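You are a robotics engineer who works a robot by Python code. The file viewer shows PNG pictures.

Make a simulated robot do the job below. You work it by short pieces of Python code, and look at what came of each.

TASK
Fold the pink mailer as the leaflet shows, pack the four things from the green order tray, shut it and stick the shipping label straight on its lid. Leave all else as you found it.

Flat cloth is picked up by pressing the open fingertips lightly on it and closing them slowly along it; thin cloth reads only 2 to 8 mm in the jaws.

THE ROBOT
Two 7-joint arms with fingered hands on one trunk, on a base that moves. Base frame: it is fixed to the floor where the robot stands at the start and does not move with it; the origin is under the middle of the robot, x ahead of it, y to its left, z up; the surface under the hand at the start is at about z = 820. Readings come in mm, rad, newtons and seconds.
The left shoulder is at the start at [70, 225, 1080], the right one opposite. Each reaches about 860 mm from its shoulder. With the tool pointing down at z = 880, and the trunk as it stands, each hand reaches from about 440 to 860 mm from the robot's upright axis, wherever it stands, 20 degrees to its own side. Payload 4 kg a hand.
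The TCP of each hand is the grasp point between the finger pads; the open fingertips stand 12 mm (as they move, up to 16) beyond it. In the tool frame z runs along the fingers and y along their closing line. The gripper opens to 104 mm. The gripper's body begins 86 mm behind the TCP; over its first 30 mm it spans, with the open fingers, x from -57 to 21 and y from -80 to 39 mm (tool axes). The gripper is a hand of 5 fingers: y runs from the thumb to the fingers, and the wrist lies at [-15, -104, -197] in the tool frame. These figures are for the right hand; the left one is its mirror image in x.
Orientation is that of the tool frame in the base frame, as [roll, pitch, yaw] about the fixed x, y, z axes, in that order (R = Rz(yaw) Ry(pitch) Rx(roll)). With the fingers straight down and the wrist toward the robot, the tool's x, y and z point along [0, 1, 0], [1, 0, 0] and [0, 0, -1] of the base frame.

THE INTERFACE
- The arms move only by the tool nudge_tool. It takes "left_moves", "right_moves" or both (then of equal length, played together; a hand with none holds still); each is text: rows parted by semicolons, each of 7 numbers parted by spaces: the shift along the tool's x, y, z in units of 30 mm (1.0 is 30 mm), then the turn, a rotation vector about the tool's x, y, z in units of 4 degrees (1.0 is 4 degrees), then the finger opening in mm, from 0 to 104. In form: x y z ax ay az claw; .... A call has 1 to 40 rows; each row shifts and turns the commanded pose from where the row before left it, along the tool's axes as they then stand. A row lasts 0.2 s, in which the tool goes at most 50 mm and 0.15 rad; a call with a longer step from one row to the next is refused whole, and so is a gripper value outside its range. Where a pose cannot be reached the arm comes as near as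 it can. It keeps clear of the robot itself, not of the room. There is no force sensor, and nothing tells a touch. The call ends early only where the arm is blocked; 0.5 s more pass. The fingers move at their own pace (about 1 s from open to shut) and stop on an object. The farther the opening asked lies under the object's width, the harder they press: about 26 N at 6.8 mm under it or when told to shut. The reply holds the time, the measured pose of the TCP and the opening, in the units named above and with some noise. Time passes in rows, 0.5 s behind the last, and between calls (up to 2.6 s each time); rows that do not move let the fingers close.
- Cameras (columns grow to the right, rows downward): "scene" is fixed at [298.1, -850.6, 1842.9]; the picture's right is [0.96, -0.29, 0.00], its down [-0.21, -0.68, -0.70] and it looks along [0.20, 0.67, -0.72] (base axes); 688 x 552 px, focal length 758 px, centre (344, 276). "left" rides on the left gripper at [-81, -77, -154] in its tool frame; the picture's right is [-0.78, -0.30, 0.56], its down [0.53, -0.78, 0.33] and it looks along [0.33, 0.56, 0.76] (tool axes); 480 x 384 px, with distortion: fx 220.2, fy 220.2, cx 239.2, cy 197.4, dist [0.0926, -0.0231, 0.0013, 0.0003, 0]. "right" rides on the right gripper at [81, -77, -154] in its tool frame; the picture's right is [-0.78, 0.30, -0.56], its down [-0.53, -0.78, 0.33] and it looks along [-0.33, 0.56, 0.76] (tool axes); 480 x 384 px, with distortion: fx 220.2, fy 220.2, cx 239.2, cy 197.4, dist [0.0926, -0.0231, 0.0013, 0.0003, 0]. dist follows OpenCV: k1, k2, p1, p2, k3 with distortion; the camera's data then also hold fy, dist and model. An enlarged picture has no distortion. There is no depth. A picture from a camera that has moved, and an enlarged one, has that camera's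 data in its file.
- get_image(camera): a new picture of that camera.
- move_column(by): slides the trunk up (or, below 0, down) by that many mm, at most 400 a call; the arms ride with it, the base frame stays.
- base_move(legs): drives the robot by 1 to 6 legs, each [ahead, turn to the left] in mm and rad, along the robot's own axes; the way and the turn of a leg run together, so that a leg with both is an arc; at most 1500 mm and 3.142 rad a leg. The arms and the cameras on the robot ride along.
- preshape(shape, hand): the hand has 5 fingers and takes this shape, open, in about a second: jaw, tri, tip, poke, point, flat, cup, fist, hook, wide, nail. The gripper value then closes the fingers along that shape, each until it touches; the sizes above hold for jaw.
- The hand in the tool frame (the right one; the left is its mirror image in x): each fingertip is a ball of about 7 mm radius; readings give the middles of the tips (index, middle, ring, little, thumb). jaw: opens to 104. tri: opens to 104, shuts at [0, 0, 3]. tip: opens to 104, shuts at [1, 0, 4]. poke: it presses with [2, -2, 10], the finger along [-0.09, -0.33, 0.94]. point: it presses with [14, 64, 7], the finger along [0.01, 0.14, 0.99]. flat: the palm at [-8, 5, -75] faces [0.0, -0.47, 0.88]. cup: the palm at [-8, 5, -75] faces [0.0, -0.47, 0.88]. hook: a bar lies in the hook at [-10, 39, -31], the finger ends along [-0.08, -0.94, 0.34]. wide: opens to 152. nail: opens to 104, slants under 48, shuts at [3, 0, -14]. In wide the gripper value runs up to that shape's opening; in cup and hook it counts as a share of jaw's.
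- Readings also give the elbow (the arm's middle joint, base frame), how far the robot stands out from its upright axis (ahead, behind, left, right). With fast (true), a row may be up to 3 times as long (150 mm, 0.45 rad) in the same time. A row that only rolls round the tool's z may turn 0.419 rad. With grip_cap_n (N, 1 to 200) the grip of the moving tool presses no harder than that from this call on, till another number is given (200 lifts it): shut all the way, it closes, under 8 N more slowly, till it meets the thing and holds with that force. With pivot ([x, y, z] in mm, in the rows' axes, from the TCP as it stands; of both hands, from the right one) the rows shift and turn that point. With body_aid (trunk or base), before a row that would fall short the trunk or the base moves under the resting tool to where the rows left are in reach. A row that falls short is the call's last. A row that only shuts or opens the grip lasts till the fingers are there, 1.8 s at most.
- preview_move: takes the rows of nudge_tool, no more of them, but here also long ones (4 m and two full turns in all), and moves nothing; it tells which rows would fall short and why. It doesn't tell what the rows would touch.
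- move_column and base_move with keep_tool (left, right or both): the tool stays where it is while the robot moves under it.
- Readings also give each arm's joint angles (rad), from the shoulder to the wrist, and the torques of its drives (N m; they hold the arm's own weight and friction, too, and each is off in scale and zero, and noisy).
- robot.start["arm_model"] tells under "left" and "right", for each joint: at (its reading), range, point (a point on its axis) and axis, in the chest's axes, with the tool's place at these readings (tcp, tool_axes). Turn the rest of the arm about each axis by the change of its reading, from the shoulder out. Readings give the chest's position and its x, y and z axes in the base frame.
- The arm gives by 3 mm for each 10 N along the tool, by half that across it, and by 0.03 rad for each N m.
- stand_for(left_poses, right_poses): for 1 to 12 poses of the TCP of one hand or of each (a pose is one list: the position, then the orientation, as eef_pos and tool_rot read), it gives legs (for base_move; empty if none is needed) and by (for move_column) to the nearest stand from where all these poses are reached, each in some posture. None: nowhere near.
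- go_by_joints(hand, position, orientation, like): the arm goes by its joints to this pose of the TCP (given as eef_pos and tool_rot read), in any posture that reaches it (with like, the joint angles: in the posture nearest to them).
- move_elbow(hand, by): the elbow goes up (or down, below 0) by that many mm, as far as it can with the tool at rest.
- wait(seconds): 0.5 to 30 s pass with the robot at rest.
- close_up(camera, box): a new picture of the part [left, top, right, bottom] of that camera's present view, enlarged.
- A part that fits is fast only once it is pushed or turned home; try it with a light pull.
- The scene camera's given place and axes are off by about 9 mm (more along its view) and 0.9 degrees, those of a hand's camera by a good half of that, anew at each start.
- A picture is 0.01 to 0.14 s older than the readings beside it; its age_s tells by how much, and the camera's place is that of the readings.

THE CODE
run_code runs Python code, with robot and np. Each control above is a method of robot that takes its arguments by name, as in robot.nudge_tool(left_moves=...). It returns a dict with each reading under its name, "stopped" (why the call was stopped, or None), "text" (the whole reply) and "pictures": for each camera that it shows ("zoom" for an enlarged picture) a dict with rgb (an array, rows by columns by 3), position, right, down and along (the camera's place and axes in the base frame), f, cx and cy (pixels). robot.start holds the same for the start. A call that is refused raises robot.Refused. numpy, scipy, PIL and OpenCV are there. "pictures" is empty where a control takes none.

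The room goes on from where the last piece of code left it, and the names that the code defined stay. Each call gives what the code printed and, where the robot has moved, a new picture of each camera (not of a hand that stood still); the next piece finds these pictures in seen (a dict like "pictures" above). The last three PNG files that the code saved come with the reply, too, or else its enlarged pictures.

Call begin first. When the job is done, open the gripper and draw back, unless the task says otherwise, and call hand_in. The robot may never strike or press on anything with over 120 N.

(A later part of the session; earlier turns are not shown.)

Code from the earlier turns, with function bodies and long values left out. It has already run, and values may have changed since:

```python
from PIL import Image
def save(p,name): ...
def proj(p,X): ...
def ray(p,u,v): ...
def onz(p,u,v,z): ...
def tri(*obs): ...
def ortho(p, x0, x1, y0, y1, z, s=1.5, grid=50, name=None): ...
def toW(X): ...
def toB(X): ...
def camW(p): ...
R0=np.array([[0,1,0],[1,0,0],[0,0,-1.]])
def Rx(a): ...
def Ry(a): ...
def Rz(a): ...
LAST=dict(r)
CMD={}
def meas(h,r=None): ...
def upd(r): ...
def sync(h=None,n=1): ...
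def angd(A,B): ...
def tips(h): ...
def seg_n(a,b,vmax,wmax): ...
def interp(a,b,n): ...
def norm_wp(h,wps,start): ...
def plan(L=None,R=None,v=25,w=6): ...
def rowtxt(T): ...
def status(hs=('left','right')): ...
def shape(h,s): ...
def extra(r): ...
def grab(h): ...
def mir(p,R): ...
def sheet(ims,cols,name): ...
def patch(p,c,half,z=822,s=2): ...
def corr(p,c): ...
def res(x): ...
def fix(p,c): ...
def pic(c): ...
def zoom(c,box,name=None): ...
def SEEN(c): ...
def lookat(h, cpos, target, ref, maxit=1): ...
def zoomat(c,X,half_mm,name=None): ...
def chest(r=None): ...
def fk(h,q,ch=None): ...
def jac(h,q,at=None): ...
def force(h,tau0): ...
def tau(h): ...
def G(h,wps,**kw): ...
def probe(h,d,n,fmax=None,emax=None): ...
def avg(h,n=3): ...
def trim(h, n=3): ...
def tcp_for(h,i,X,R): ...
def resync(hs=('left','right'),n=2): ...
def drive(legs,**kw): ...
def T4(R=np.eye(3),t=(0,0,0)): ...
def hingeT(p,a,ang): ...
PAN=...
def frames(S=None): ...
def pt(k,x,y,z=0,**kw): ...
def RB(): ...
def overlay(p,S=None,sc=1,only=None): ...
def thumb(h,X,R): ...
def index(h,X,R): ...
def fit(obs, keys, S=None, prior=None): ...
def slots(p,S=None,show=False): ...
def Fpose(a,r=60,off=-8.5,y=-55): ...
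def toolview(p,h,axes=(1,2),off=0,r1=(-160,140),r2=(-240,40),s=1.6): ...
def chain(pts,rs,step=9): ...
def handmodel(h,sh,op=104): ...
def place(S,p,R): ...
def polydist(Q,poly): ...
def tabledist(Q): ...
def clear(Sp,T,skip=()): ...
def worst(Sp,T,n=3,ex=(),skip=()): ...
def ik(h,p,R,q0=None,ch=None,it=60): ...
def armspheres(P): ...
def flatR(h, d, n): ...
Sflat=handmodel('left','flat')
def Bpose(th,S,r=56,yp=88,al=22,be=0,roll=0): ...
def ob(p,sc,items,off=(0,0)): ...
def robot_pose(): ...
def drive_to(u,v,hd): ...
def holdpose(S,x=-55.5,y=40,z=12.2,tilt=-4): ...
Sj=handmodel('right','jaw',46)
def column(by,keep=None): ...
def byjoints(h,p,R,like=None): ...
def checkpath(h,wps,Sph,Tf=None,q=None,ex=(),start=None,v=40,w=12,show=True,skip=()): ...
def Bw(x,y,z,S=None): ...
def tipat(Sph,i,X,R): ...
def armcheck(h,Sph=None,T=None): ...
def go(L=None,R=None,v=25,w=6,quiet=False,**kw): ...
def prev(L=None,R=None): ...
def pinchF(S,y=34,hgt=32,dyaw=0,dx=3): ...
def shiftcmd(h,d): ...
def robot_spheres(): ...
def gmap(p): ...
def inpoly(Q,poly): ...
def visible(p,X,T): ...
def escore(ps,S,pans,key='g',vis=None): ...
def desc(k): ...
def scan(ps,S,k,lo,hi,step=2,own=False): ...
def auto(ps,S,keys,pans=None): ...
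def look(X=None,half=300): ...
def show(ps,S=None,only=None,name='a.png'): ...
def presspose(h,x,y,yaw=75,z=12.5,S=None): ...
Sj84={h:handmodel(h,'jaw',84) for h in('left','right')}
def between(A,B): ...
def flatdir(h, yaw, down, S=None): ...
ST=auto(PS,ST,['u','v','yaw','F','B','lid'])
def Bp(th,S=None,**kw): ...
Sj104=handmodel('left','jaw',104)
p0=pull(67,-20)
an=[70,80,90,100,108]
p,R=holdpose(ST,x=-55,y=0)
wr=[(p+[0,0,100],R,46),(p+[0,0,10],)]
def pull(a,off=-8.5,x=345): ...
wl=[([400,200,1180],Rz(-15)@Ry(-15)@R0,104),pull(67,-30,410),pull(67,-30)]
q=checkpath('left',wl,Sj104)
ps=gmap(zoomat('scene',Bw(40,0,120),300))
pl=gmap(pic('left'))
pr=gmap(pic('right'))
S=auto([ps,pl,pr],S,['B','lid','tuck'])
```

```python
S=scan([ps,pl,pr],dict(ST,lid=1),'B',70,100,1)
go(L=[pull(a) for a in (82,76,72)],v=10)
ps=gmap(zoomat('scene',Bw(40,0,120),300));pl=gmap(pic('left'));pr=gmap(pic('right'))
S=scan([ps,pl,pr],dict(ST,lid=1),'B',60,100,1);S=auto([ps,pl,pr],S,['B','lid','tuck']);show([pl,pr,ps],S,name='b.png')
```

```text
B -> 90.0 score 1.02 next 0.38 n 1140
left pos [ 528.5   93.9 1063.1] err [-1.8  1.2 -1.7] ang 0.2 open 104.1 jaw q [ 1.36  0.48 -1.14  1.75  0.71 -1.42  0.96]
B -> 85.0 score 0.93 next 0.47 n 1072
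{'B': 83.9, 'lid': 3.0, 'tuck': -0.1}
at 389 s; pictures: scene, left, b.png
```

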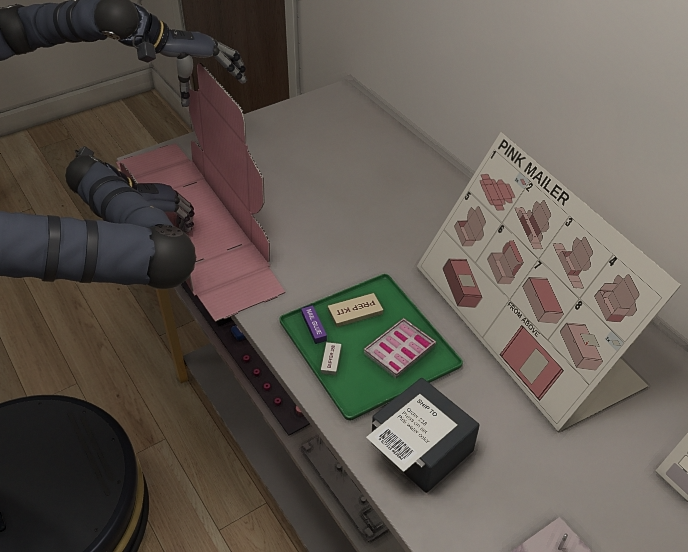

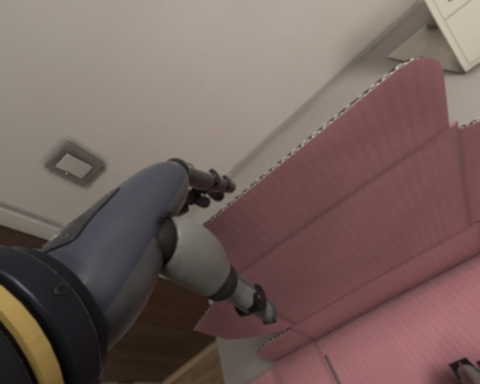

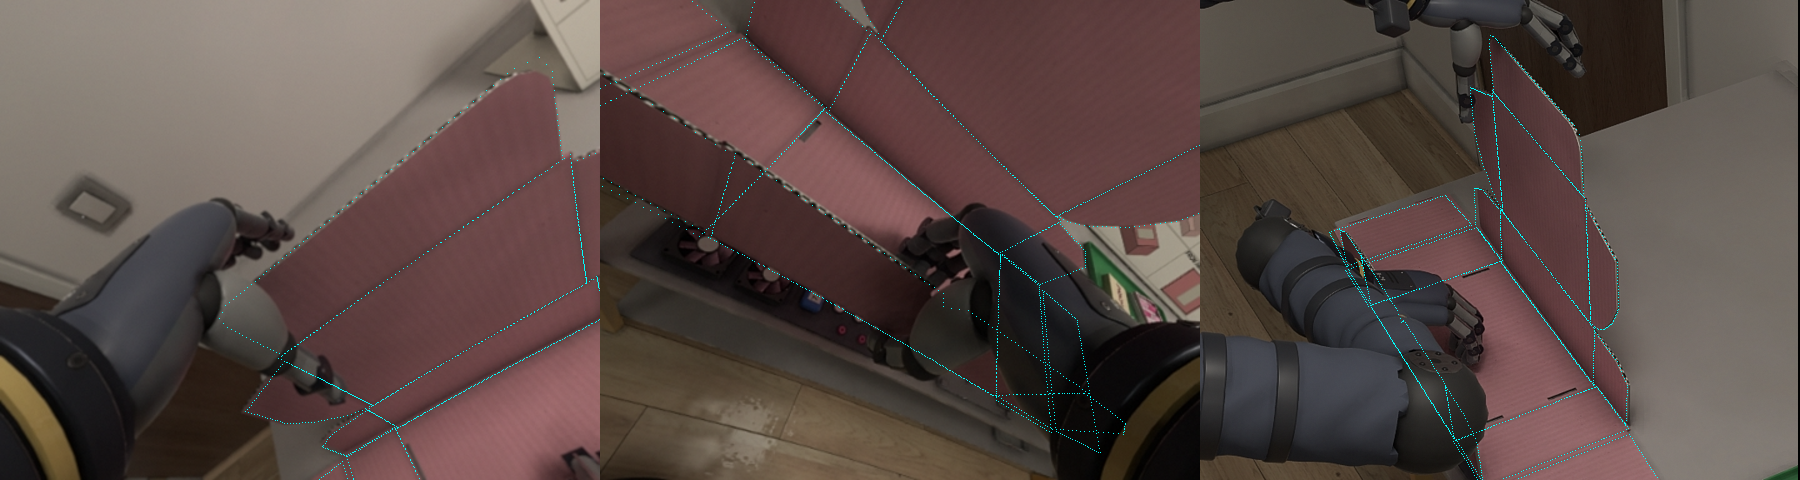

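```python
ST=S
def pull(a,off=-8.5,x=345): return tipat(Sj104,1,pt('tuck',x,65,off,B=a,lid=0),RB()@Rz(-8)@Ry(np.interp(a,[66,110],[-15,-5]))@R0)
print(prev(L=[pull(a) for a in (82,90,100,111)]))
go(L=[pull(a) for a in (82,90,100,111)],v=15)
go(L=[pull(a) for a in (104,96,88,80)],v=10)
go(L=[(CMD['left'][0]+[0,0,75],),([420,260,1170],Rz(-25)@Ry(-10)@R0),([380,260,1020],Rz(-35)@R0)])
PS=look();ST=scan(PS,ST,'B',75,100,1);ST=auto(PS,ST,['u','v','yaw','F','B','lid']);show(PS,ST)
```

```text
every row is in reach
left pos [ 349.2   96.9 1078.1] err [-0.7 -0.5  3.5] ang 0.3 open 104.2 jaw q [ 1.5   0.58 -1.18  2.27  1.   -1.78  1.34]
left pos [ 492.2   94.6 1078.3] err [-1.8  0.9  1.5] ang 0.1 open 104.1 jaw q [ 1.46  0.53 -1.22  1.86  0.81 -1.47  1.05]
left pos [ 380.5  260.4 1021.7] err [0.5 0.4 1.7] ang 0.1 open 104.1 jaw q [ 1.22  1.17 -1.03  2.12  1.37 -1.2   0.3 ]
B -> 84.0 score 1.05 next 0.39 n 1103
{'u': 422.2, 'v': 35.8, 'yaw': -1.6, 'F': 90.5, 'B': 85.0, 'lid': 1.8}
at 402 s; pictures: scene, left, a.png
```

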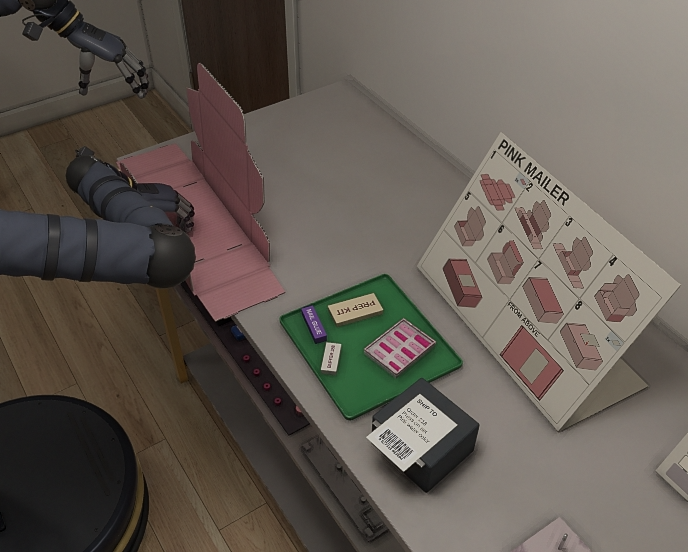

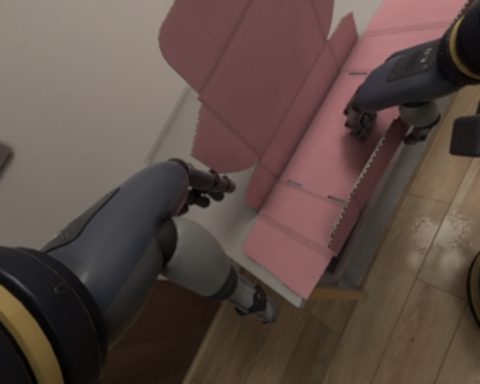

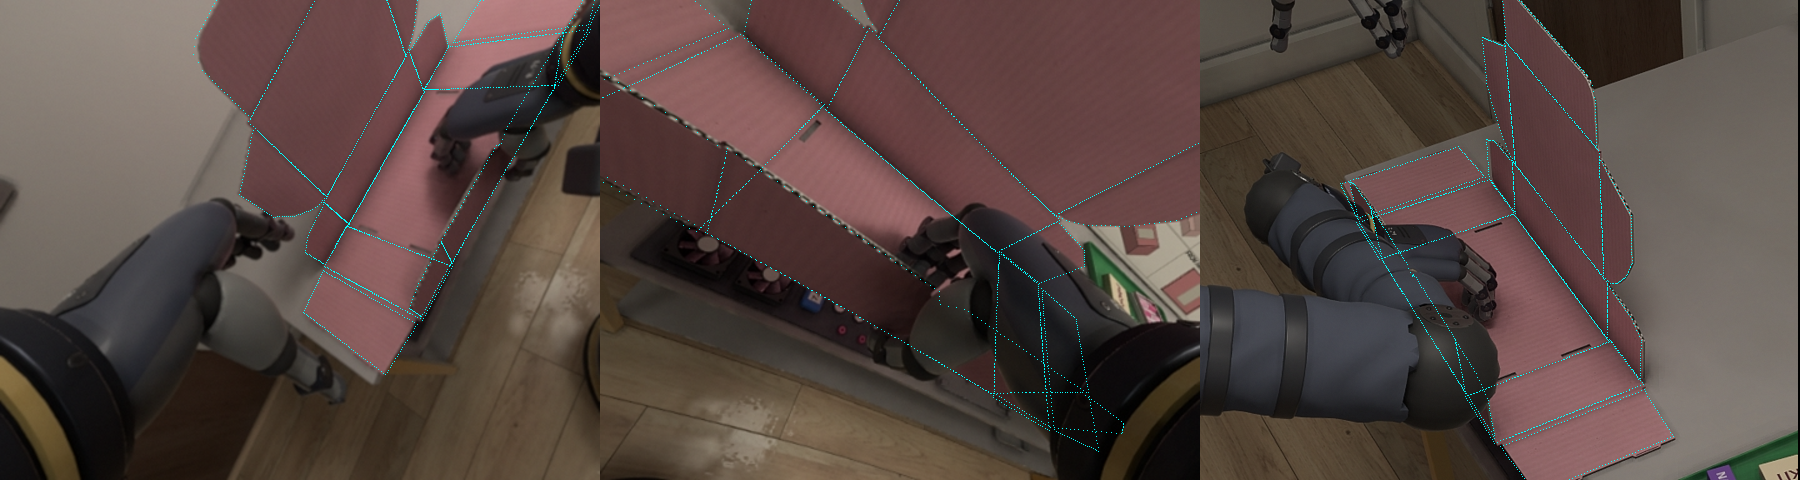

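```python
SF={h:handmodel(h,'flat') for h in('left','right')}
def earpose(h,ear,th,yaw,inc,r=54,hgt=15,gap=0,S=None):
    S=dict(S or ST);S[ear]=th;T=frames(S)[ear];s=1 if ear[2]=='L' else -1;sx=-1 if ear[1]=='F' else 1
    R=flatdir(h,-s*yaw,inc,S);X=(T@[sx*(76+hgt),s*(116+r),-30,1])[:3];X[2]=S['z']+hgt
    p=X-R@SF[h][1,:3];n=T[:3,2].copy();n[2]=0;n/=np.linalg.norm(n)
    p=p-n*30
    for i in range(40):
        Sp=place(SF[h],p,R);d=polydist((Sp[:,:3]-T[:3,3])@T[:3,:3],PAN[ear][3])-Sp[:,3]-1.3
        p=p+n*(d.min()-gap)*0.9
        if abs(d.min()-gap)<0.1: break
    return (p,R),int(d.argmin())
def earplan(h,ear,ths,S=None,**kw):
    out=[]
    for th in ths:
        if ear[1]=='F': yaw=np.interp(th,[0,90,145],[25,85,118]);inc=np.interp(th,[0,145],[42,48])
        else: yaw=np.interp(th,[0,40,90,145],[122,118,88,55]);inc=np.interp(th,[0,90,145],[48,45,48])
        out.append(earpose(h,ear,th,yaw,inc,S=S,**kw))
    return out
ths=[0,20,40,60,80,100,120,145]
ph,Rh=presspose('right',-5,-25,yaw=80)
for ear in('eFL','eBL'):
    q=np.array([1.2,0.9,-1.2,1.8,1.2,-1,0.])
    for th,((p,R),i) in zip(ths,earplan('left',ear,ths)):
        q,e,m,P=ik('left',p,R,q,it=25);T=frames(dict(ST,**{ear:th}));Sp=place(SF['left'],p,R)
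        print(ear,th,'touch',i,q.round(1),round(e,1),round(m,2),worst(Sp,T,2,skip=(ear,)),worst(armspheres(P),T,1),between(Sp,place(Sj84['right'],ph,Rh)))
    ST0=dict(ST)
```

```text
eFL 0 touch 1 [ 0.8  1.3 -1.4  2.4  0.5 -0.9  0.9] 0.0 0.08 [(7.9, 'SL', 1), (12.7, 'tL', 2)] [(228.3, 'eFL', 20)] 153.1
eFL 20 touch 1 [ 0.9  1.3 -1.4  2.3  0.9 -0.8  0.4] 0.0 0.23 [(6.7, 'SL', 1), (11.5, 'tL', 2)] [(233.5, 'IL', 20)] 144.3
eFL 40 touch 1 [ 1.   1.3 -1.4  2.1  1.3 -0.8 -0.1] 0.0 0.41 [(6.7, 'SL', 1), (9.3, 'table', 1)] [(214.4, 'IL', 20)] 131.6
eFL 60 touch 1 [ 1.   1.2 -1.4  1.9  1.5 -0.9 -0.5] 0.0 0.59 [(6.7, 'SL', 1), (9.3, 'table', 1)] [(198.9, 'IL', 20)] 115.7
eFL 80 touch 1 [ 1.   1.  -1.3  1.7  1.7 -1.  -0.8] 0.0 0.78 [(6.7, 'SL', 1), (9.3, 'table', 1)] [(189.7, 'IL', 20)] 97.5
eFL 100 touch 1 [ 1.1  0.9 -1.3  1.6  1.7 -1.2 -1.1] 0.0 0.81 [(6.7, 'base', 1), (7.6, 'SL', 1)] [(150.1, 'dL', 20)] 78.6
eFL 120 touch 1 [ 1.1  0.8 -1.3  1.4  1.7 -1.3 -1.3] 0.0 0.68 [(6.7, 'base', 1), (9.3, 'table', 1)] [(109.1, 'dL', 20)] 59.7
eFL 145 touch 1 [ 1.2  0.6 -1.3  1.3  1.7 -1.5 -1.5] 0.0 0.55 [(6.7, 'base', 1), (9.3, 'table', 1)] [(63.1, 'dL', 20)] 37.5
eBL 0 touch 0 [ 1.3  0.3 -1.3  0.5  1.7 -1.6 -2.1] 46.4 0.38 [(9.3, 'table', 1), (12.9, 'SL', 0)] [(105.6, 'dL', 19)] 147.7
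eBL 20 touch 0 [ 1.3  0.3 -1.3  0.4  1.7 -1.6 -2.1] 13.1 0.32 [(6.7, 'SL', 1), (9.3, 'table', 1)] [(108.2, 'dL', 19)] 139.0
eBL 40 touch 1 [ 1.3  0.4 -1.3  0.5  1.7 -1.6 -2. ] 0.0 0.38 [(6.7, 'SL', 1), (9.3, 'table', 1)] [(110.4, 'dL', 20)] 125.6
eBL 60 touch 1 [ 1.2  0.6 -1.2  1.   1.7 -1.5 -1.6] 0.0 0.53 [(6.7, 'SL', 1), (9.3, 'table', 1)] [(121.7, 'dL', 20)] 110.5
eBL 80 touch 1 [ 1.1  0.8 -1.2  1.3  1.7 -1.3 -1.3] 0.0 0.69 [(6.7, 'SL', 1), (9.3, 'table', 1)] [(132.8, 'dL', 20)] 92.9
eBL 100 touch 1 [ 1.1  0.8 -1.3  1.5  1.7 -1.2 -1. ] 0.0 0.85 [(6.7, 'base', 1), (7.6, 'SL', 1)] [(140.5, 'dL', 20)] 74.2
eBL 120 touch 1 [ 1.1  0.9 -1.3  1.7  1.5 -1.1 -0.6] 0.0 0.84 [(6.7, 'base', 1), (9.3, 'table', 1)] [(143.6, 'dL', 20)] 56.3
eBL 145 touch 1 [ 1.1  0.8 -1.3  1.8  1.3 -1.1 -0.1] 0.0 0.71 [(6.7, 'base', 1), (9.3, 'table', 1)] [(136.6, 'eFL', 20)] 33.8
at 402 s; pictures: none, as the robot has not moved
```

```python
def press(h,x,y,yaw=80,depth=8,frm=None,op=84):
    ph,Rh=presspose(h,x,y,yaw)
    w=[(ph+[0,0,100],Rh,op),(ph+[0,0,10],),(ph+[0,0,-depth],)]
    G(h,w[:2],v=20,quiet=True);G(h,w[2:],v=5)
go(R=[(CMD['right'][0]+[0,0,110],)],quiet=True)
press('right',-5,-25)
shape('left','flat')
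pl_=[x[0] for x in earplan('left','eFL',range(0,146,12))]+[earplan('left','eFL',[145])[0][0]]
pre=earplan('left','eFL',[0],gap=14)[0][0]
wl=[(pre[0]+[-10,10,110],pre[1]),pre]
checkpath('left',wl,SF['left']);print(prev(L=wl+pl_))
go(L=wl);go(L=pl_,v=14,w=6)
PS=look(half=220);S=scan(PS,ST,'eFL',110,160);S=auto(PS,S,['u','v','yaw','F','eFL']);show(PS,S)
```

```text
right pos [417.4  13.1 833.9] err [0.9 2.2 7.8] ang 0.3 open 84.9 jaw q [ 1.26  0.57 -1.62  1.59  1.57 -0.74 -0.44]
left flat 0.1 [[-11.6, 91.4, -19.2], [11.1, 101.7, -14.9], [31.9, 90.7, -18.3], [54.5, 73.0, -33.4], [-45.5, 53.5, -45.9]] []
0 q [ 1.02  1.52 -1.26  2.51  0.94 -1.05  0.8 ] err 92.7 marg 0.00 (59.5, 'eFL', 1) (304.7, 'eFL', 20)
1 q [ 0.81  1.33 -1.5   2.47  0.45 -0.94  0.96] err 65.2 marg 0.00 (14.0, 'eFL', 2) (239.1, 'eFL', 20)
left hand would fall short: row 5, 6, 7 (row 5: joint 4 at its end (1 is at the shoulder); short by 6.0 mm and 0.0 rad; another posture of the arm reaches the last pose; with body_aid the robot looks for a place from which the rows are in reach)
NOTE ['left hand out of reach, approached as far as the arm can: row 6 (row 6: joint 4 at its end (1 is at the shoulder); short by 11.0 mm and 0.017 rad)']
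STOPPED None
left pos [268.4 259.5 962.9] err [ 40.6  11.8 137.5] ang 2.8 open 0.1 flat q [ 1.02  1.4  -1.09  2.52  1.13 -1.11  0.64]
Traceback (most recent call last):
  File "code74", line 13, in <module>
    go(L=wl);go(L=pl_,v=14,w=6)
    ~~^^^^^^
  File "code50", line 14, in go
    raise RuntimeError('move fell short')
RuntimeError: move fell short
at 413 s; pictures: scene, right, left
```

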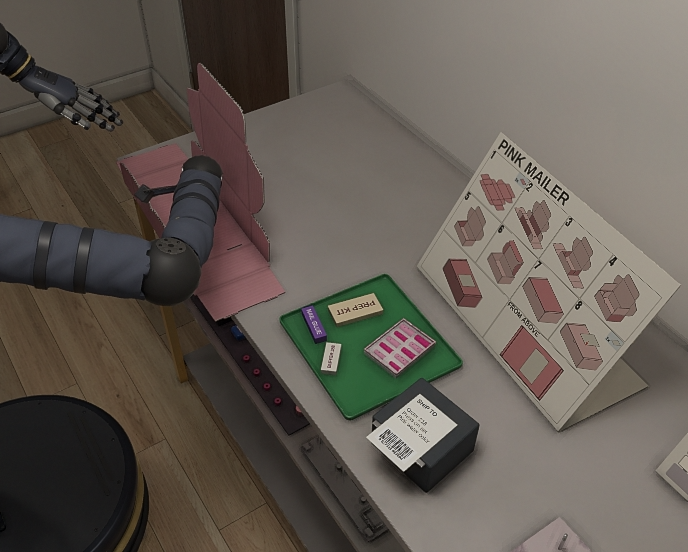

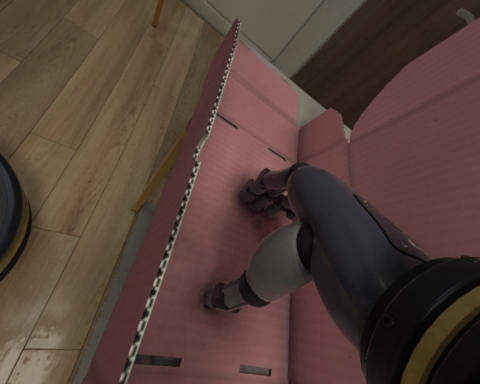

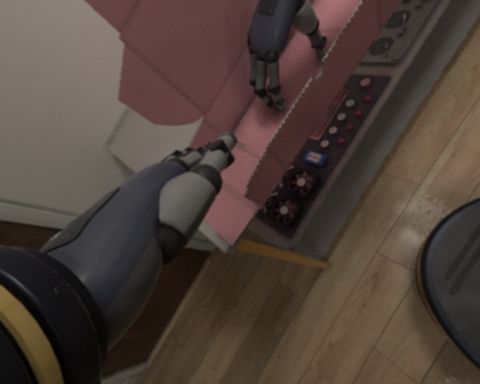

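```python
def ok(L=None,R=None):
    t=prev(L,R)
    if not t.startswith('every'): raise RuntimeError(t)
def OK(h,w): ok(**{('L' if h=='left' else 'R'):w})
def earplan(h,ear,ths,S=None,**kw):
    out=[]
    for th in ths:
        if ear[1]=='F': yaw=np.interp(th,[0,90,145],[45,85,118]);inc=np.interp(th,[0,145],[48,48])
        else: yaw=np.interp(th,[0,40,90,145],[104,104,88,55]);inc=np.interp(th,[0,90,145],[50,45,48])
        out.append(earpose(h,ear,th,yaw,inc,S=S,**kw))
    return out
resync(['left'])
E=earplan('left','eFL',list(range(0,140,12))+[145]);print([e[1] for e in E]);pl_=[x[0] for x in E]
pre=earplan('left','eFL',[0],gap=14)[0][0]
wl=[(pre[0]+[0,55,85],pre[1]),(pre[0]+[0,40,10],pre[1]),pre]
checkpath('left',wl,SF['left']);ok(L=wl+pl_)
go(L=wl);go(L=pl_,v=14,w=6)
PS=look(half=220);S=scan(PS,ST,'eFL',110,160);S=auto(PS,S,['u','v','yaw','F','eFL']);show(PS,S)
```

```text
[2, 2, 2, 2, 1, 1, 1, 1, 1, 1, 1, 1, 1]
0 q [ 1.05  1.63 -1.27  2.37  1.47 -0.93 -0.08] err 0.0 marg 0.04 (58.0, 'eFL', 1) (315.2, 'eFL', 20)
1 q [ 0.94  1.51 -1.43  2.31  1.18 -0.78  0.05] err 0.0 marg 0.16 (31.2, 'eFL', 1) (266.1, 'eFL', 20)
2 q [ 0.92  1.39 -1.44  2.35  1.02 -0.84  0.24] err 0.0 marg 0.17 (14.0, 'eFL', 2) (237.8, 'eFL', 20)
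left pos [234.6 281.1 833.9] err [-3.2  0.8 -2.8] ang 0.6 open 0.1 flat q [ 0.76  1.39 -1.27  2.35  1.02 -0.85  0.22]
left pos [428.9 213.1 834.7] err [-2.1  1.2 -2. ] ang 0.6 open 0.1 flat q [ 1.13  0.63 -1.25  1.34  1.69 -1.48 -1.46]
eFL -> 144.0 score 1.16 next 1.09 n 67
{'u': 420.1, 'v': 33.0, 'yaw': -0.4, 'F': 89.6, 'eFL': 139.2}
at 423 s; pictures: scene, right, left, a.png
```

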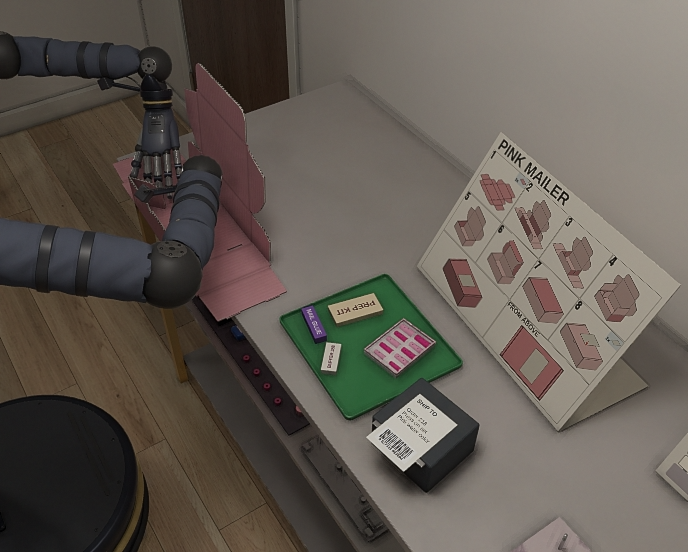

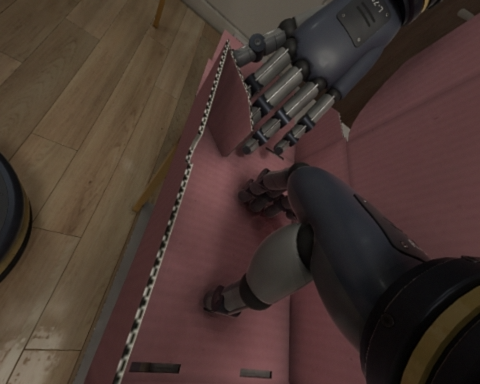

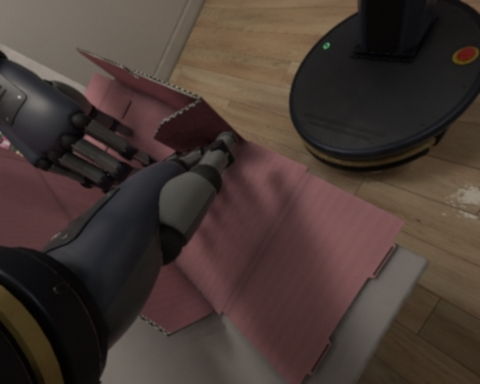

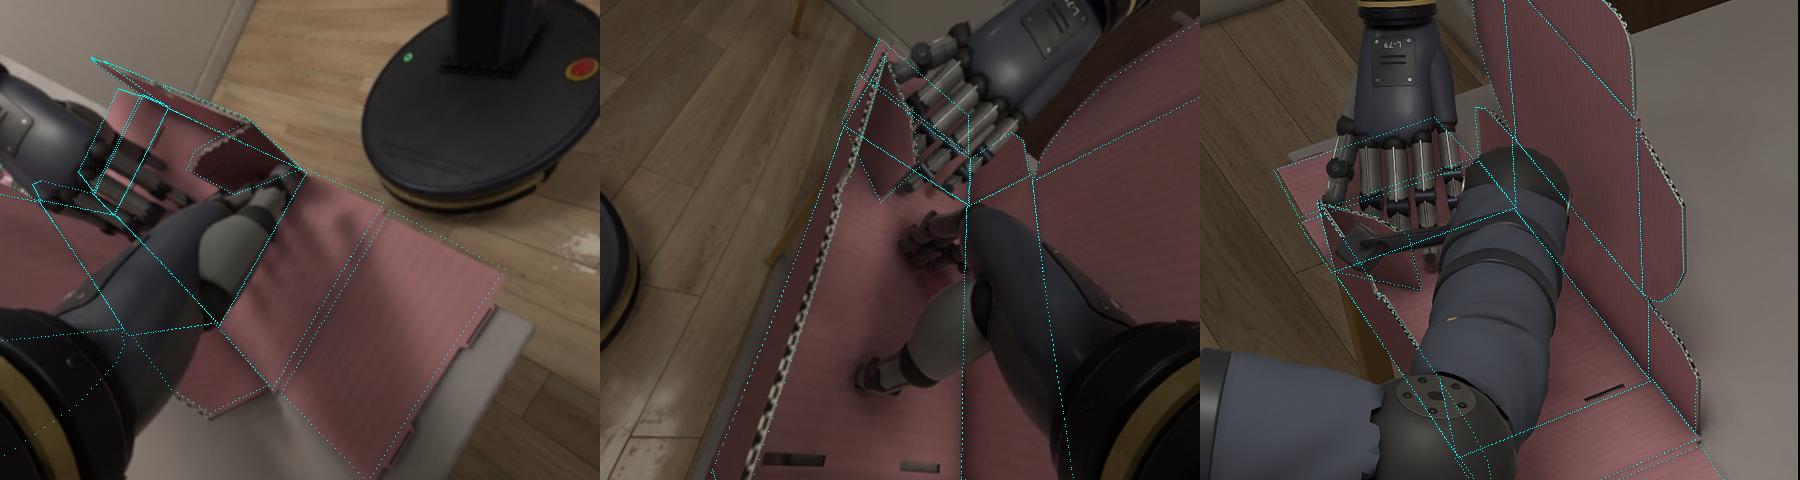

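```python
ST.update({k:S[k] for k in('u','v','yaw','F')})
back=[x[0] for x in earplan('left','eFL',[130,115,100,85,72,60])]
go(L=back,v=16,w=7)
PS=look(half=220);ST=scan(PS,ST,'eFL',55,115);ST=auto(PS,ST,['u','v','yaw','F','eFL']);show(PS,ST)
```

```text
left pos [342.4 280.7 836.3] err [-2.5 -2.1 -0.4] ang 0.4 open 0.1 flat q [ 0.93  1.11 -1.2   1.91  1.51 -1.06 -0.59]
eFL -> 95.0 score 1.35 next 1.10 n 99
{'u': 419.9, 'v': 32.6, 'yaw': -0.3, 'F': 85.5, 'eFL': 93.5}
at 426 s; pictures: scene, left, a.png
```

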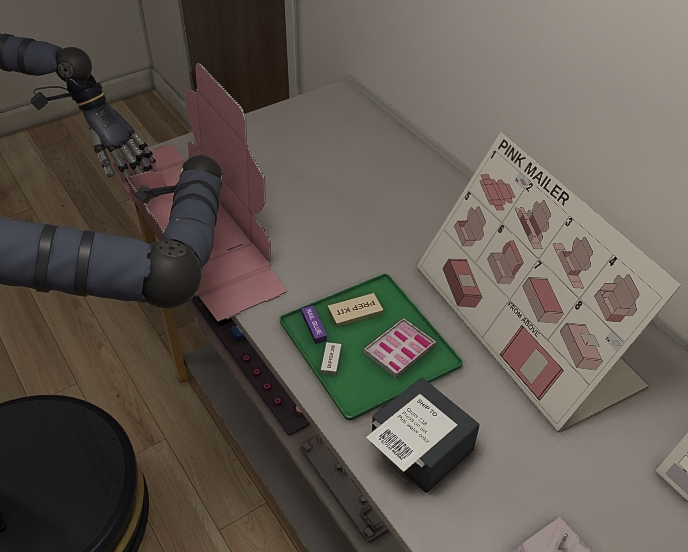

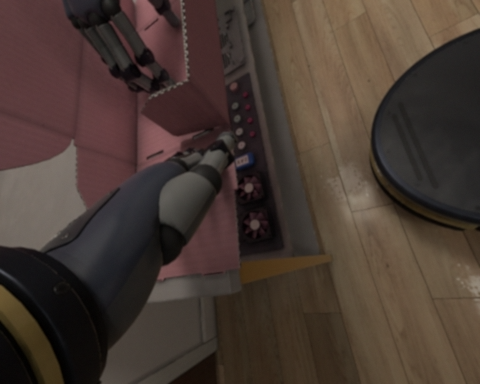

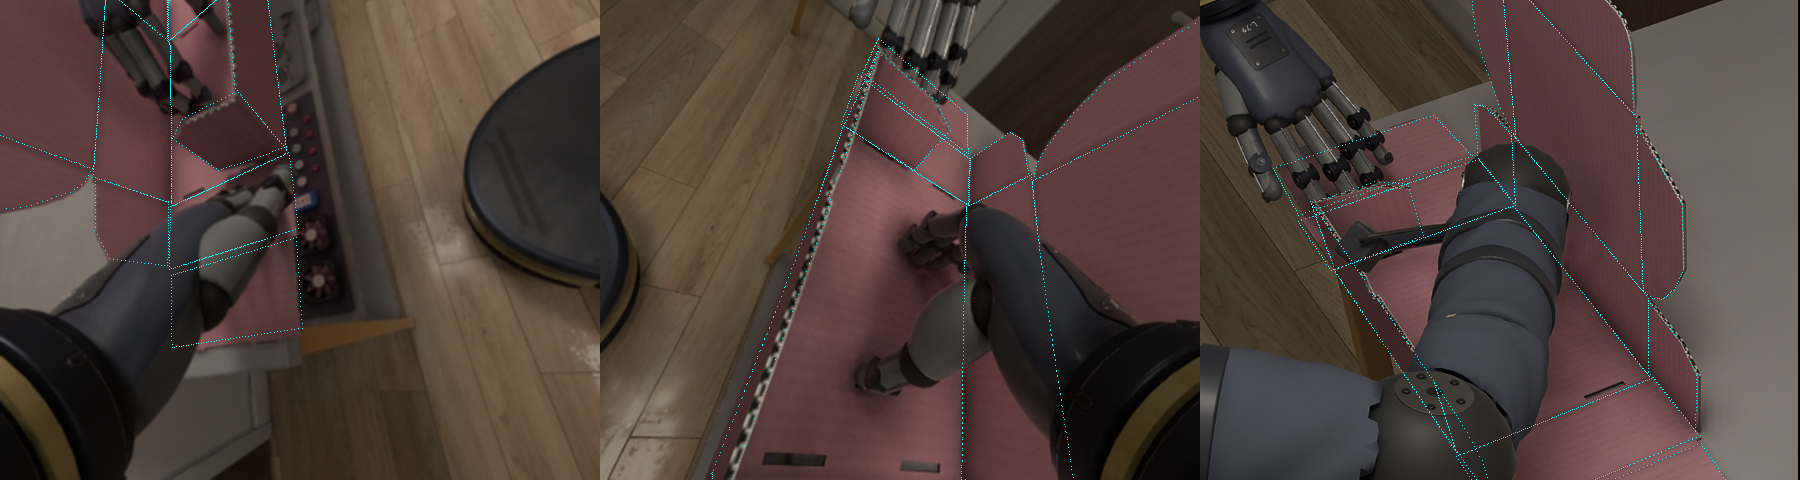

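```python
q0=np.array(LAST['left_joint angles'])
for th in(0,30,60,90,115,145):
    c=[]
    for yaw in range(40,125,12):
        for inc in(45,55,65,73):
            (p,R),i=earpose('left','eBL',th,yaw,inc,r=52);T=frames(dict(ST,eBL=th));Sp=place(SF['left'],p,R)
            if i>2: continue
            w=worst(Sp,T,1,skip=('eBL','base','SL','table','tL','IL'))
            cl=clear(Sp,T);w=min(cl[k].min() for k in('eFL','B','lid','dL','F'));w2=np.sort(cl['eBL'][3:])[0]
            rr=((Sp[i,:3]-T['eBL'][:3,3])@T['eBL'][:3,:3])[1]-116
            q,e,m,P=ik('left',p,R,q0,it=25)
            if e<1: c.append((round(min(w,15)+min(w2,5)+min(m,.4)*20+min(rr,52)*.3,1),yaw,inc,i,round(w,1),round(w2,1),round(rr),round(m,2),between(Sp,place(Sj84['right'],*meas('right')))))
    c.sort(reverse=True);print(th,[tuple(float(y) for y in x) for x in c[:4]])
```

```text
0 [(40.4, 112.0, 55.0, 0.0, 48.7, 1.8, 71.0, 0.44, 142.2), (40.1, 124.0, 65.0, 0.0, 43.5, 1.5, 72.0, 0.43, 140.9), (39.4, 100.0, 45.0, 0.0, 50.1, 0.8, 68.0, 0.5, 143.6)]
30 [(43.6, 112.0, 55.0, 0.0, 41.5, 5.8, 76.0, 0.46, 127.4), (43.6, 112.0, 45.0, 0.0, 41.9, 8.0, 76.0, 0.43, 126.6), (43.6, 100.0, 55.0, 0.0, 46.3, 5.1, 74.0, 0.54, 131.2), (43.6, 100.0, 45.0, 0.0, 46.0, 7.3, 75.0, 0.56, 130.5)]
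60 [(43.6, 88.0, 55.0, 0.0, 37.6, 6.5, 76.0, 0.65, 104.9), (43.6, 76.0, 55.0, 0.0, 45.0, 6.1, 75.0, 0.72, 109.7), (43.6, 76.0, 45.0, 0.0, 44.8, 8.2, 75.0, 0.89, 108.8), (43.6, 64.0, 45.0, 0.0, 44.9, 7.1, 74.0, 0.82, 113.4)]
90 [(43.5, 100.0, 55.0, 1.0, 15.9, 7.9, 52.0, 0.58, 78.3), (43.5, 100.0, 45.0, 1.0, 21.8, 10.0, 52.0, 0.65, 78.3), (43.5, 88.0, 65.0, 1.0, 16.0, 5.7, 52.0, 0.52, 78.3), (43.5, 88.0, 55.0, 1.0, 17.1, 8.0, 52.0, 0.66, 78.3)]
115 [(31.6, 40.0, 73.0, 1.0, 5.4, 3.4, 52.0, 0.37, 45.9), (28.8, 76.0, 45.0, 1.0, 0.3, 10.4, 52.0, 0.88, 56.0), (28.0, 76.0, 55.0, 1.0, -0.5, 8.4, 52.0, 0.72, 56.0), (27.9, 52.0, 73.0, 1.0, 0.8, 4.1, 52.0, 0.38, 50.6)]
145 [(43.6, 40.0, 65.0, 1.0, 19.2, 6.7, 52.0, 0.51, 22.8), (42.5, 40.0, 73.0, 1.0, 16.3, 4.7, 52.0, 0.36, 21.9), (39.3, 40.0, 55.0, 1.0, 10.7, 8.9, 52.0, 0.61, 23.6), (31.5, 52.0, 65.0, 2.0, 9.8, 6.1, 29.0, 0.53, 27.3)]
at 426 s; pictures: none, as the robot has not moved
```

```python
for th in(102,115,130,145):
    c=[]
    for yaw in range(30,100,10):
        for inc in(45,55,65,72):
          for r_,hg in((46,18),(52,18),(46,28),(52,28)):
            (p,R),i=earpose('left','eBL',th,yaw,inc,r=r_,hgt=hg);T=frames(dict(ST,eBL=th));Sp=place(SF['left'],p,R)
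            if i!=1: continue
            cl=clear(Sp,T,skip=('SR','IR','tR','eFR','eBR','dR','tuck','IL','tL'));w=min(cl[k].min() for k in('eFL','B','lid','dL','F'));w2=cl['eBL'][3]
            c.append((round(min(w,10)+min(w2,4)*.5-(hg-18)*.1,1),yaw,inc,r_,hg,round(w,1),round(w2,1)))
    c.sort(reverse=True);print(th,[tuple(float(y) for y in x) for x in c[:5]])
```

```text
102 [(12.0, 90.0, 55.0, 46.0, 18.0, 12.9, 16.5), (12.0, 90.0, 45.0, 46.0, 18.0, 13.4, 20.3), (11.5, 80.0, 45.0, 46.0, 18.0, 9.5, 28.6), (11.2, 80.0, 55.0, 46.0, 18.0, 9.2, 24.7), (11.0, 90.0, 55.0, 46.0, 28.0, 10.9, 16.5)]
115 [(11.0, 40.0, 72.0, 46.0, 28.0, 10.4, 36.0), (9.7, 40.0, 72.0, 52.0, 28.0, 8.7, 36.0), (9.4, 80.0, 55.0, 46.0, 28.0, 8.4, 14.4), (9.2, 80.0, 45.0, 46.0, 28.0, 8.2, 18.2), (9.0, 40.0, 72.0, 46.0, 18.0, 7.0, 36.0)]
130 [(12.0, 60.0, 72.0, 52.0, 18.0, 11.0, 11.2), (12.0, 60.0, 72.0, 46.0, 18.0, 11.2, 11.2), (12.0, 50.0, 72.0, 52.0, 18.0, 14.4, 19.3), (12.0, 50.0, 72.0, 46.0, 18.0, 14.1, 19.3), (12.0, 40.0, 72.0, 52.0, 18.0, 18.6, 26.8)]
145 [(12.0, 50.0, 65.0, 52.0, 18.0, 11.4, 10.9), (12.0, 50.0, 65.0, 46.0, 18.0, 11.0, 11.0), (12.0, 40.0, 72.0, 52.0, 18.0, 16.8, 15.8), (12.0, 40.0, 72.0, 46.0, 18.0, 15.1, 15.8), (12.0, 40.0, 65.0, 52.0, 18.0, 19.2, 19.3)]
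at 426 s; pictures: none, as the robot has not moved
```

```python
def earplan(h,ear,ths,S=None,gap=0):
    out=[]
    for th in ths:
        if ear[1]=='F': kw=dict(yaw=np.interp(th,[0,90,145],[45,85,118]),inc=48)
        else:
            A=[0,30,60,90,102,115,130,145]
            kw=dict(yaw=np.interp(th,A,[110,104,92,72,55,42,44,42]),inc=np.interp(th,A,[54,56,62,70,72,72,72,68]),r=np.interp(th,[0,60,90],[40,42,49]),hgt=np.interp(th,[90,115,135],[18,24,18]))
        out.append(earpose(h,ear,th,S=S,gap=gap,**kw))
    return out
ths=[0,15,30,45,60,75,90,102,115,130,143]
E=earplan('left','eBL',ths);print([e[1] for e in E]);pl_=[e[0] for e in E]
pre=earplan('left','eBL',[0],gap=12)[0][0];ey=RB()[:,1]
wl=[tipat(Sflat,1,Bw(0,225,50),flatdir('left',-80,48)),(pre[0]+ey*75+[0,0,15],pre[1]),pre]
q=checkpath('left',wl,SF['left'])
checkpath('left',pl_,SF['left'],Tf=lambda i:frames(dict(ST,eBL=ths[i])),q=q,start=(*pre,104),skip=('eBL',),v=12,w=5)
print([between(place(SF['left'],*w),place(Sj84['right'],*meas('right'))) for w in pl_]);print(prev(L=wl+pl_))
```

```text
[0, 0, 0, 0, 0, 1, 1, 1, 1, 1, 1]
0 q [ 1.07  1.11 -1.18  1.6   1.75 -1.25 -1.03] err 0.0 marg 0.70 (18.4, 'SL', 1) (215.7, 'table', 20)
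1 q [ 1.37  0.39 -1.25  0.37  1.61 -1.62 -1.98] err 13.4 marg 0.33 (27.3, 'table', 1) (161.5, 'dL', 18)
2 q [ 1.36  0.23 -1.24  0.27  1.59 -1.57 -1.93] err 2.4 marg 0.11 (12.0, 'eBL', 0) (95.5, 'dL', 18)
0 q [ 1.31  0.35 -1.23  0.54  1.59 -1.56 -1.79] err 0.0 marg 0.40 (12.3, 'table', 1) (99.2, 'dL', 19)
1 q [ 1.26  0.49 -1.23  0.81  1.59 -1.53 -1.61] err 0.0 marg 0.46 (11.6, 'SL', 1) (104.1, 'dL', 20)
2 q [ 1.23  0.58 -1.23  1.01  1.58 -1.5  -1.46] err 0.0 marg 0.49 (9.7, 'SL', 1) (105.6, 'dL', 20)
3 q [ 1.21  0.66 -1.24  1.22  1.53 -1.47 -1.23] err 0.0 marg 0.52 (9.7, 'SL', 1) (104.2, 'dL', 20)
4 q [ 1.19  0.7  -1.24  1.38  1.46 -1.47 -1.  ] err 0.0 marg 0.53 (9.7, 'SL', 1) (101.3, 'dL', 20)
5 q [ 1.18  0.73 -1.24  1.53  1.38 -1.5  -0.69] err 0.0 marg 0.50 (9.7, 'SL', 1) (101.1, 'dL', 20)
6 q [ 1.18  0.7  -1.25  1.62  1.32 -1.57 -0.41] err 0.0 marg 0.44 (9.7, 'SL', 1) (102.2, 'dL', 20)
7 q [ 1.18  0.67 -1.24  1.7   1.28 -1.63 -0.01] err 0.0 marg 0.38 (-7.3, 'eFL', 4) (104.2, 'dL', 20)
8 q [ 1.17  0.64 -1.24  1.74  1.26 -1.65  0.28] err 0.0 marg 0.35 (0.7, 'eFL', 28) (110.2, 'tuck', 20)
9 q [ 1.18  0.6  -1.26  1.7   1.25 -1.64  0.25] err 0.0 marg 0.36 (11.2, 'base', 1) (99.4, 'tuck', 20)
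10 q [ 1.16  0.61 -1.26  1.72  1.22 -1.58  0.29] err 0.0 marg 0.40 (9.7, 'base', 1) (102.2, 'tuck', 20)
[131.7, 129.3, 123.2, 113.4, 101.3, 90.8, 78.5, 63.3, 46.9, 35.7, 26.5]
left hand would fall short: row 10 (row 10: the arm is stretched; short by 9.0 mm and 0.017 rad; another posture of the arm reaches the last pose; with body_aid the robot looks for a place from which the rows are in reach)
at 426 s; pictures: scene
```

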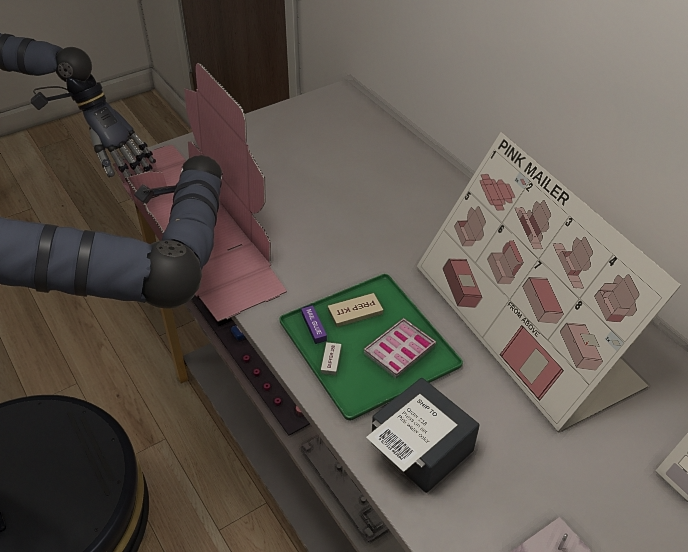

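```python
def earplan(h,ear,ths,S=None,gap=0):
    out=[]
    for th in ths:
        if ear[1]=='F': kw=dict(yaw=np.interp(th,[0,90,145],[45,85,118]),inc=48)
        else:
            A=[0,30,60,90,102,115,130,145]
            kw=dict(yaw=np.interp(th,A,[103,102,92,72,55,42,44,42]),inc=np.interp(th,A,[50,54,62,70,72,72,72,68]),r=np.interp(th,[0,60,90],[40,42,48]),hgt=np.interp(th,[75,92,112,135],[18,33,33,18]))
        out.append(earpose(h,ear,th,S=S,gap=gap,**kw))
    return out
ths=[0,15,30,45,60,75,90,102,115,130,141]
E=earplan('left','eBL',ths);print([e[1] for e in E]);pl_=[e[0] for e in E]
pre=earplan('left','eBL',[0],gap=11)[0][0]
wl=[tipat(Sflat,1,Bw(0,225,50),flatdir('left',-80,48)),(pre[0]+ey*58+[-5,0,5],flatdir('left',-98,50)),pre]
q=checkpath('left',wl,SF['left'])
checkpath('left',pl_[5:],SF['left'],Tf=lambda i:frames(dict(ST,eBL=ths[i+5])),q=q,start=(*pl_[4],104),skip=('eBL',),v=12,w=5)
ok(L=wl+pl_)
go(L=wl)
pl=pic('left');Image.fromarray(overlay(pl,sc=1.5)).save('b.png')
```

```text
[0, 0, 0, 0, 0, 1, 1, 1, 1, 1, 1]
0 q [ 1.07  1.11 -1.18  1.6   1.75 -1.25 -1.03] err 0.0 marg 0.70 (18.4, 'SL', 1) (215.7, 'table', 20)
1 q [ 1.31  0.44 -1.23  0.44  1.69 -1.54 -1.77] err 0.0 marg 0.41 (17.3, 'table', 1) (165.1, 'dL', 19)
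2 q [ 1.3   0.36 -1.24  0.47  1.68 -1.53 -1.75] err 0.0 marg 0.44 (11.0, 'eBL', 0) (113.1, 'dL', 19)
0 q [ 1.21  0.73 -1.28  1.53  1.4  -1.48 -0.69] err 0.0 marg 0.52 (9.7, 'SL', 1) (101.6, 'dL', 20)
1 q [ 1.21  0.7  -1.25  1.62  1.34 -1.59 -0.4 ] err 0.0 marg 0.42 (13.0, 'eFL', 0) (104.2, 'dL', 20)
2 q [ 1.2   0.67 -1.24  1.7   1.29 -1.65 -0.01] err 0.0 marg 0.36 (4.2, 'eFL', 29) (110.6, 'dL', 20)
3 q [ 1.19  0.64 -1.25  1.73  1.27 -1.66  0.28] err 0.0 marg 0.35 (4.6, 'eFL', 29) (109.8, 'tuck', 20)
4 q [ 1.19  0.6  -1.26  1.7   1.26 -1.64  0.24] err 0.0 marg 0.36 (13.0, 'base', 1) (99.0, 'tuck', 20)
5 q [ 1.16  0.61 -1.26  1.72  1.23 -1.59  0.28] err 0.0 marg 0.42 (9.7, 'base', 1) (104.1, 'tuck', 20)
left pos [548.4 296.9 839.9] err [-1.8  1.8 -3.5] ang 0.5 open 0.1 flat q [ 1.29  0.35 -1.18  0.47  1.62 -1.54 -1.75]
at 429 s; pictures: scene, left, b.png
```

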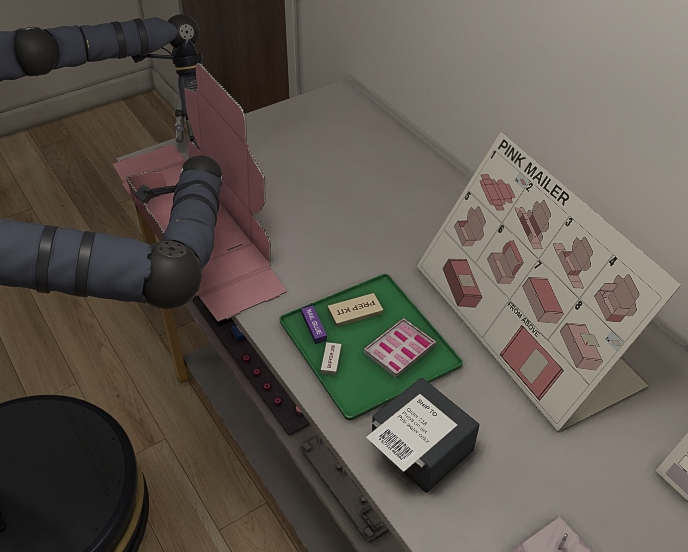

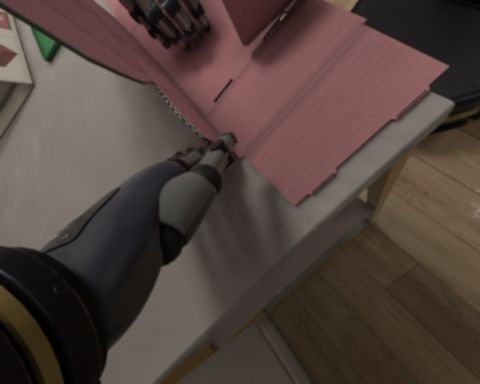

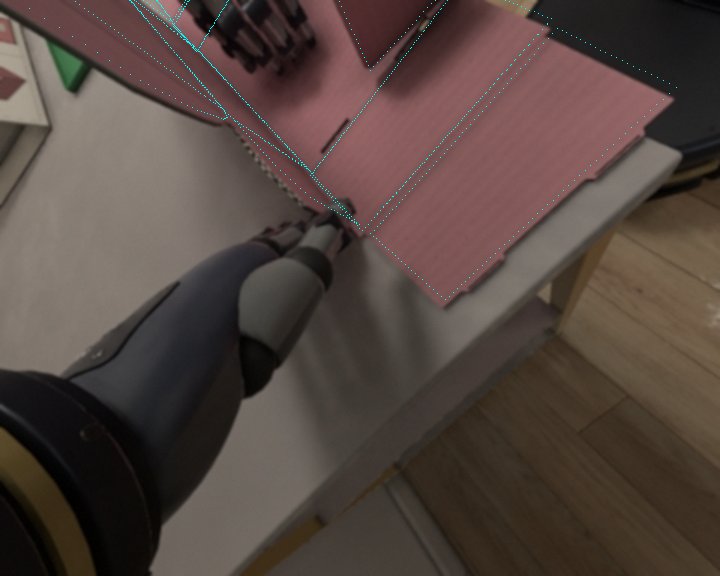

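```python
go(L=pl_,v=14,w=6)
PS1=look(half=220)
go(L=pl_[-2:4:-1],v=16,w=7)
go(L=[tipat(Sflat,1,Bw(25,215,60),flatdir('left',-80,55))])
S=scan(PS1,ST,'B',65,100,1);S=scan(PS1,S,'eBL',110,160);show(PS1,S,name='b.png')
PS=look(half=220);ST=scan(PS,ST,'B',65,100,1);ST=scan(PS,ST,'eBL',55,115);ST=scan(PS,ST,'eFL',55,115);ST=auto(PS,ST,['u','v','yaw','F','B','lid','eFL','eBL']);show(PS,ST)
```

```text
left pos [377.5 176.1 877.2] err [-3.1 -1.3 -1.2] ang 0.6 open 0.1 flat q [ 1.23  0.63 -1.35  1.72  1.28 -1.52  0.3 ]
left pos [431.7 266.5 870.8] err [-1.5 -1.7 -2.1] ang 0.4 open 0.1 flat q [ 1.22  0.73 -1.31  1.53  1.42 -1.47 -0.69]
left pos [417.6 349.1 892.4] err [-0.4 -2.  -2.4] ang 0.4 open 0.1 flat q [ 1.18  1.   -1.2   1.55  1.64 -1.38 -0.92]
B -> 78.0 score 0.81 next 0.34 n 538
eBL -> 134.0 score 1.50 next 0.81 n 41
B -> 78.0 score 0.78 next 0.26 n 635
eBL -> 87.0 score 1.03 next 0.77 n 92
eFL -> 95.0 score 1.38 next 1.14 n 103
{'u': 425.1, 'v': 35.3, 'yaw': -0.1, 'F': 81.8, 'B': 80.7, 'lid': -1.4, 'eFL': 102.9, 'eBL': 90.3}
at 438 s; pictures: scene, left, b.png, a.png
```

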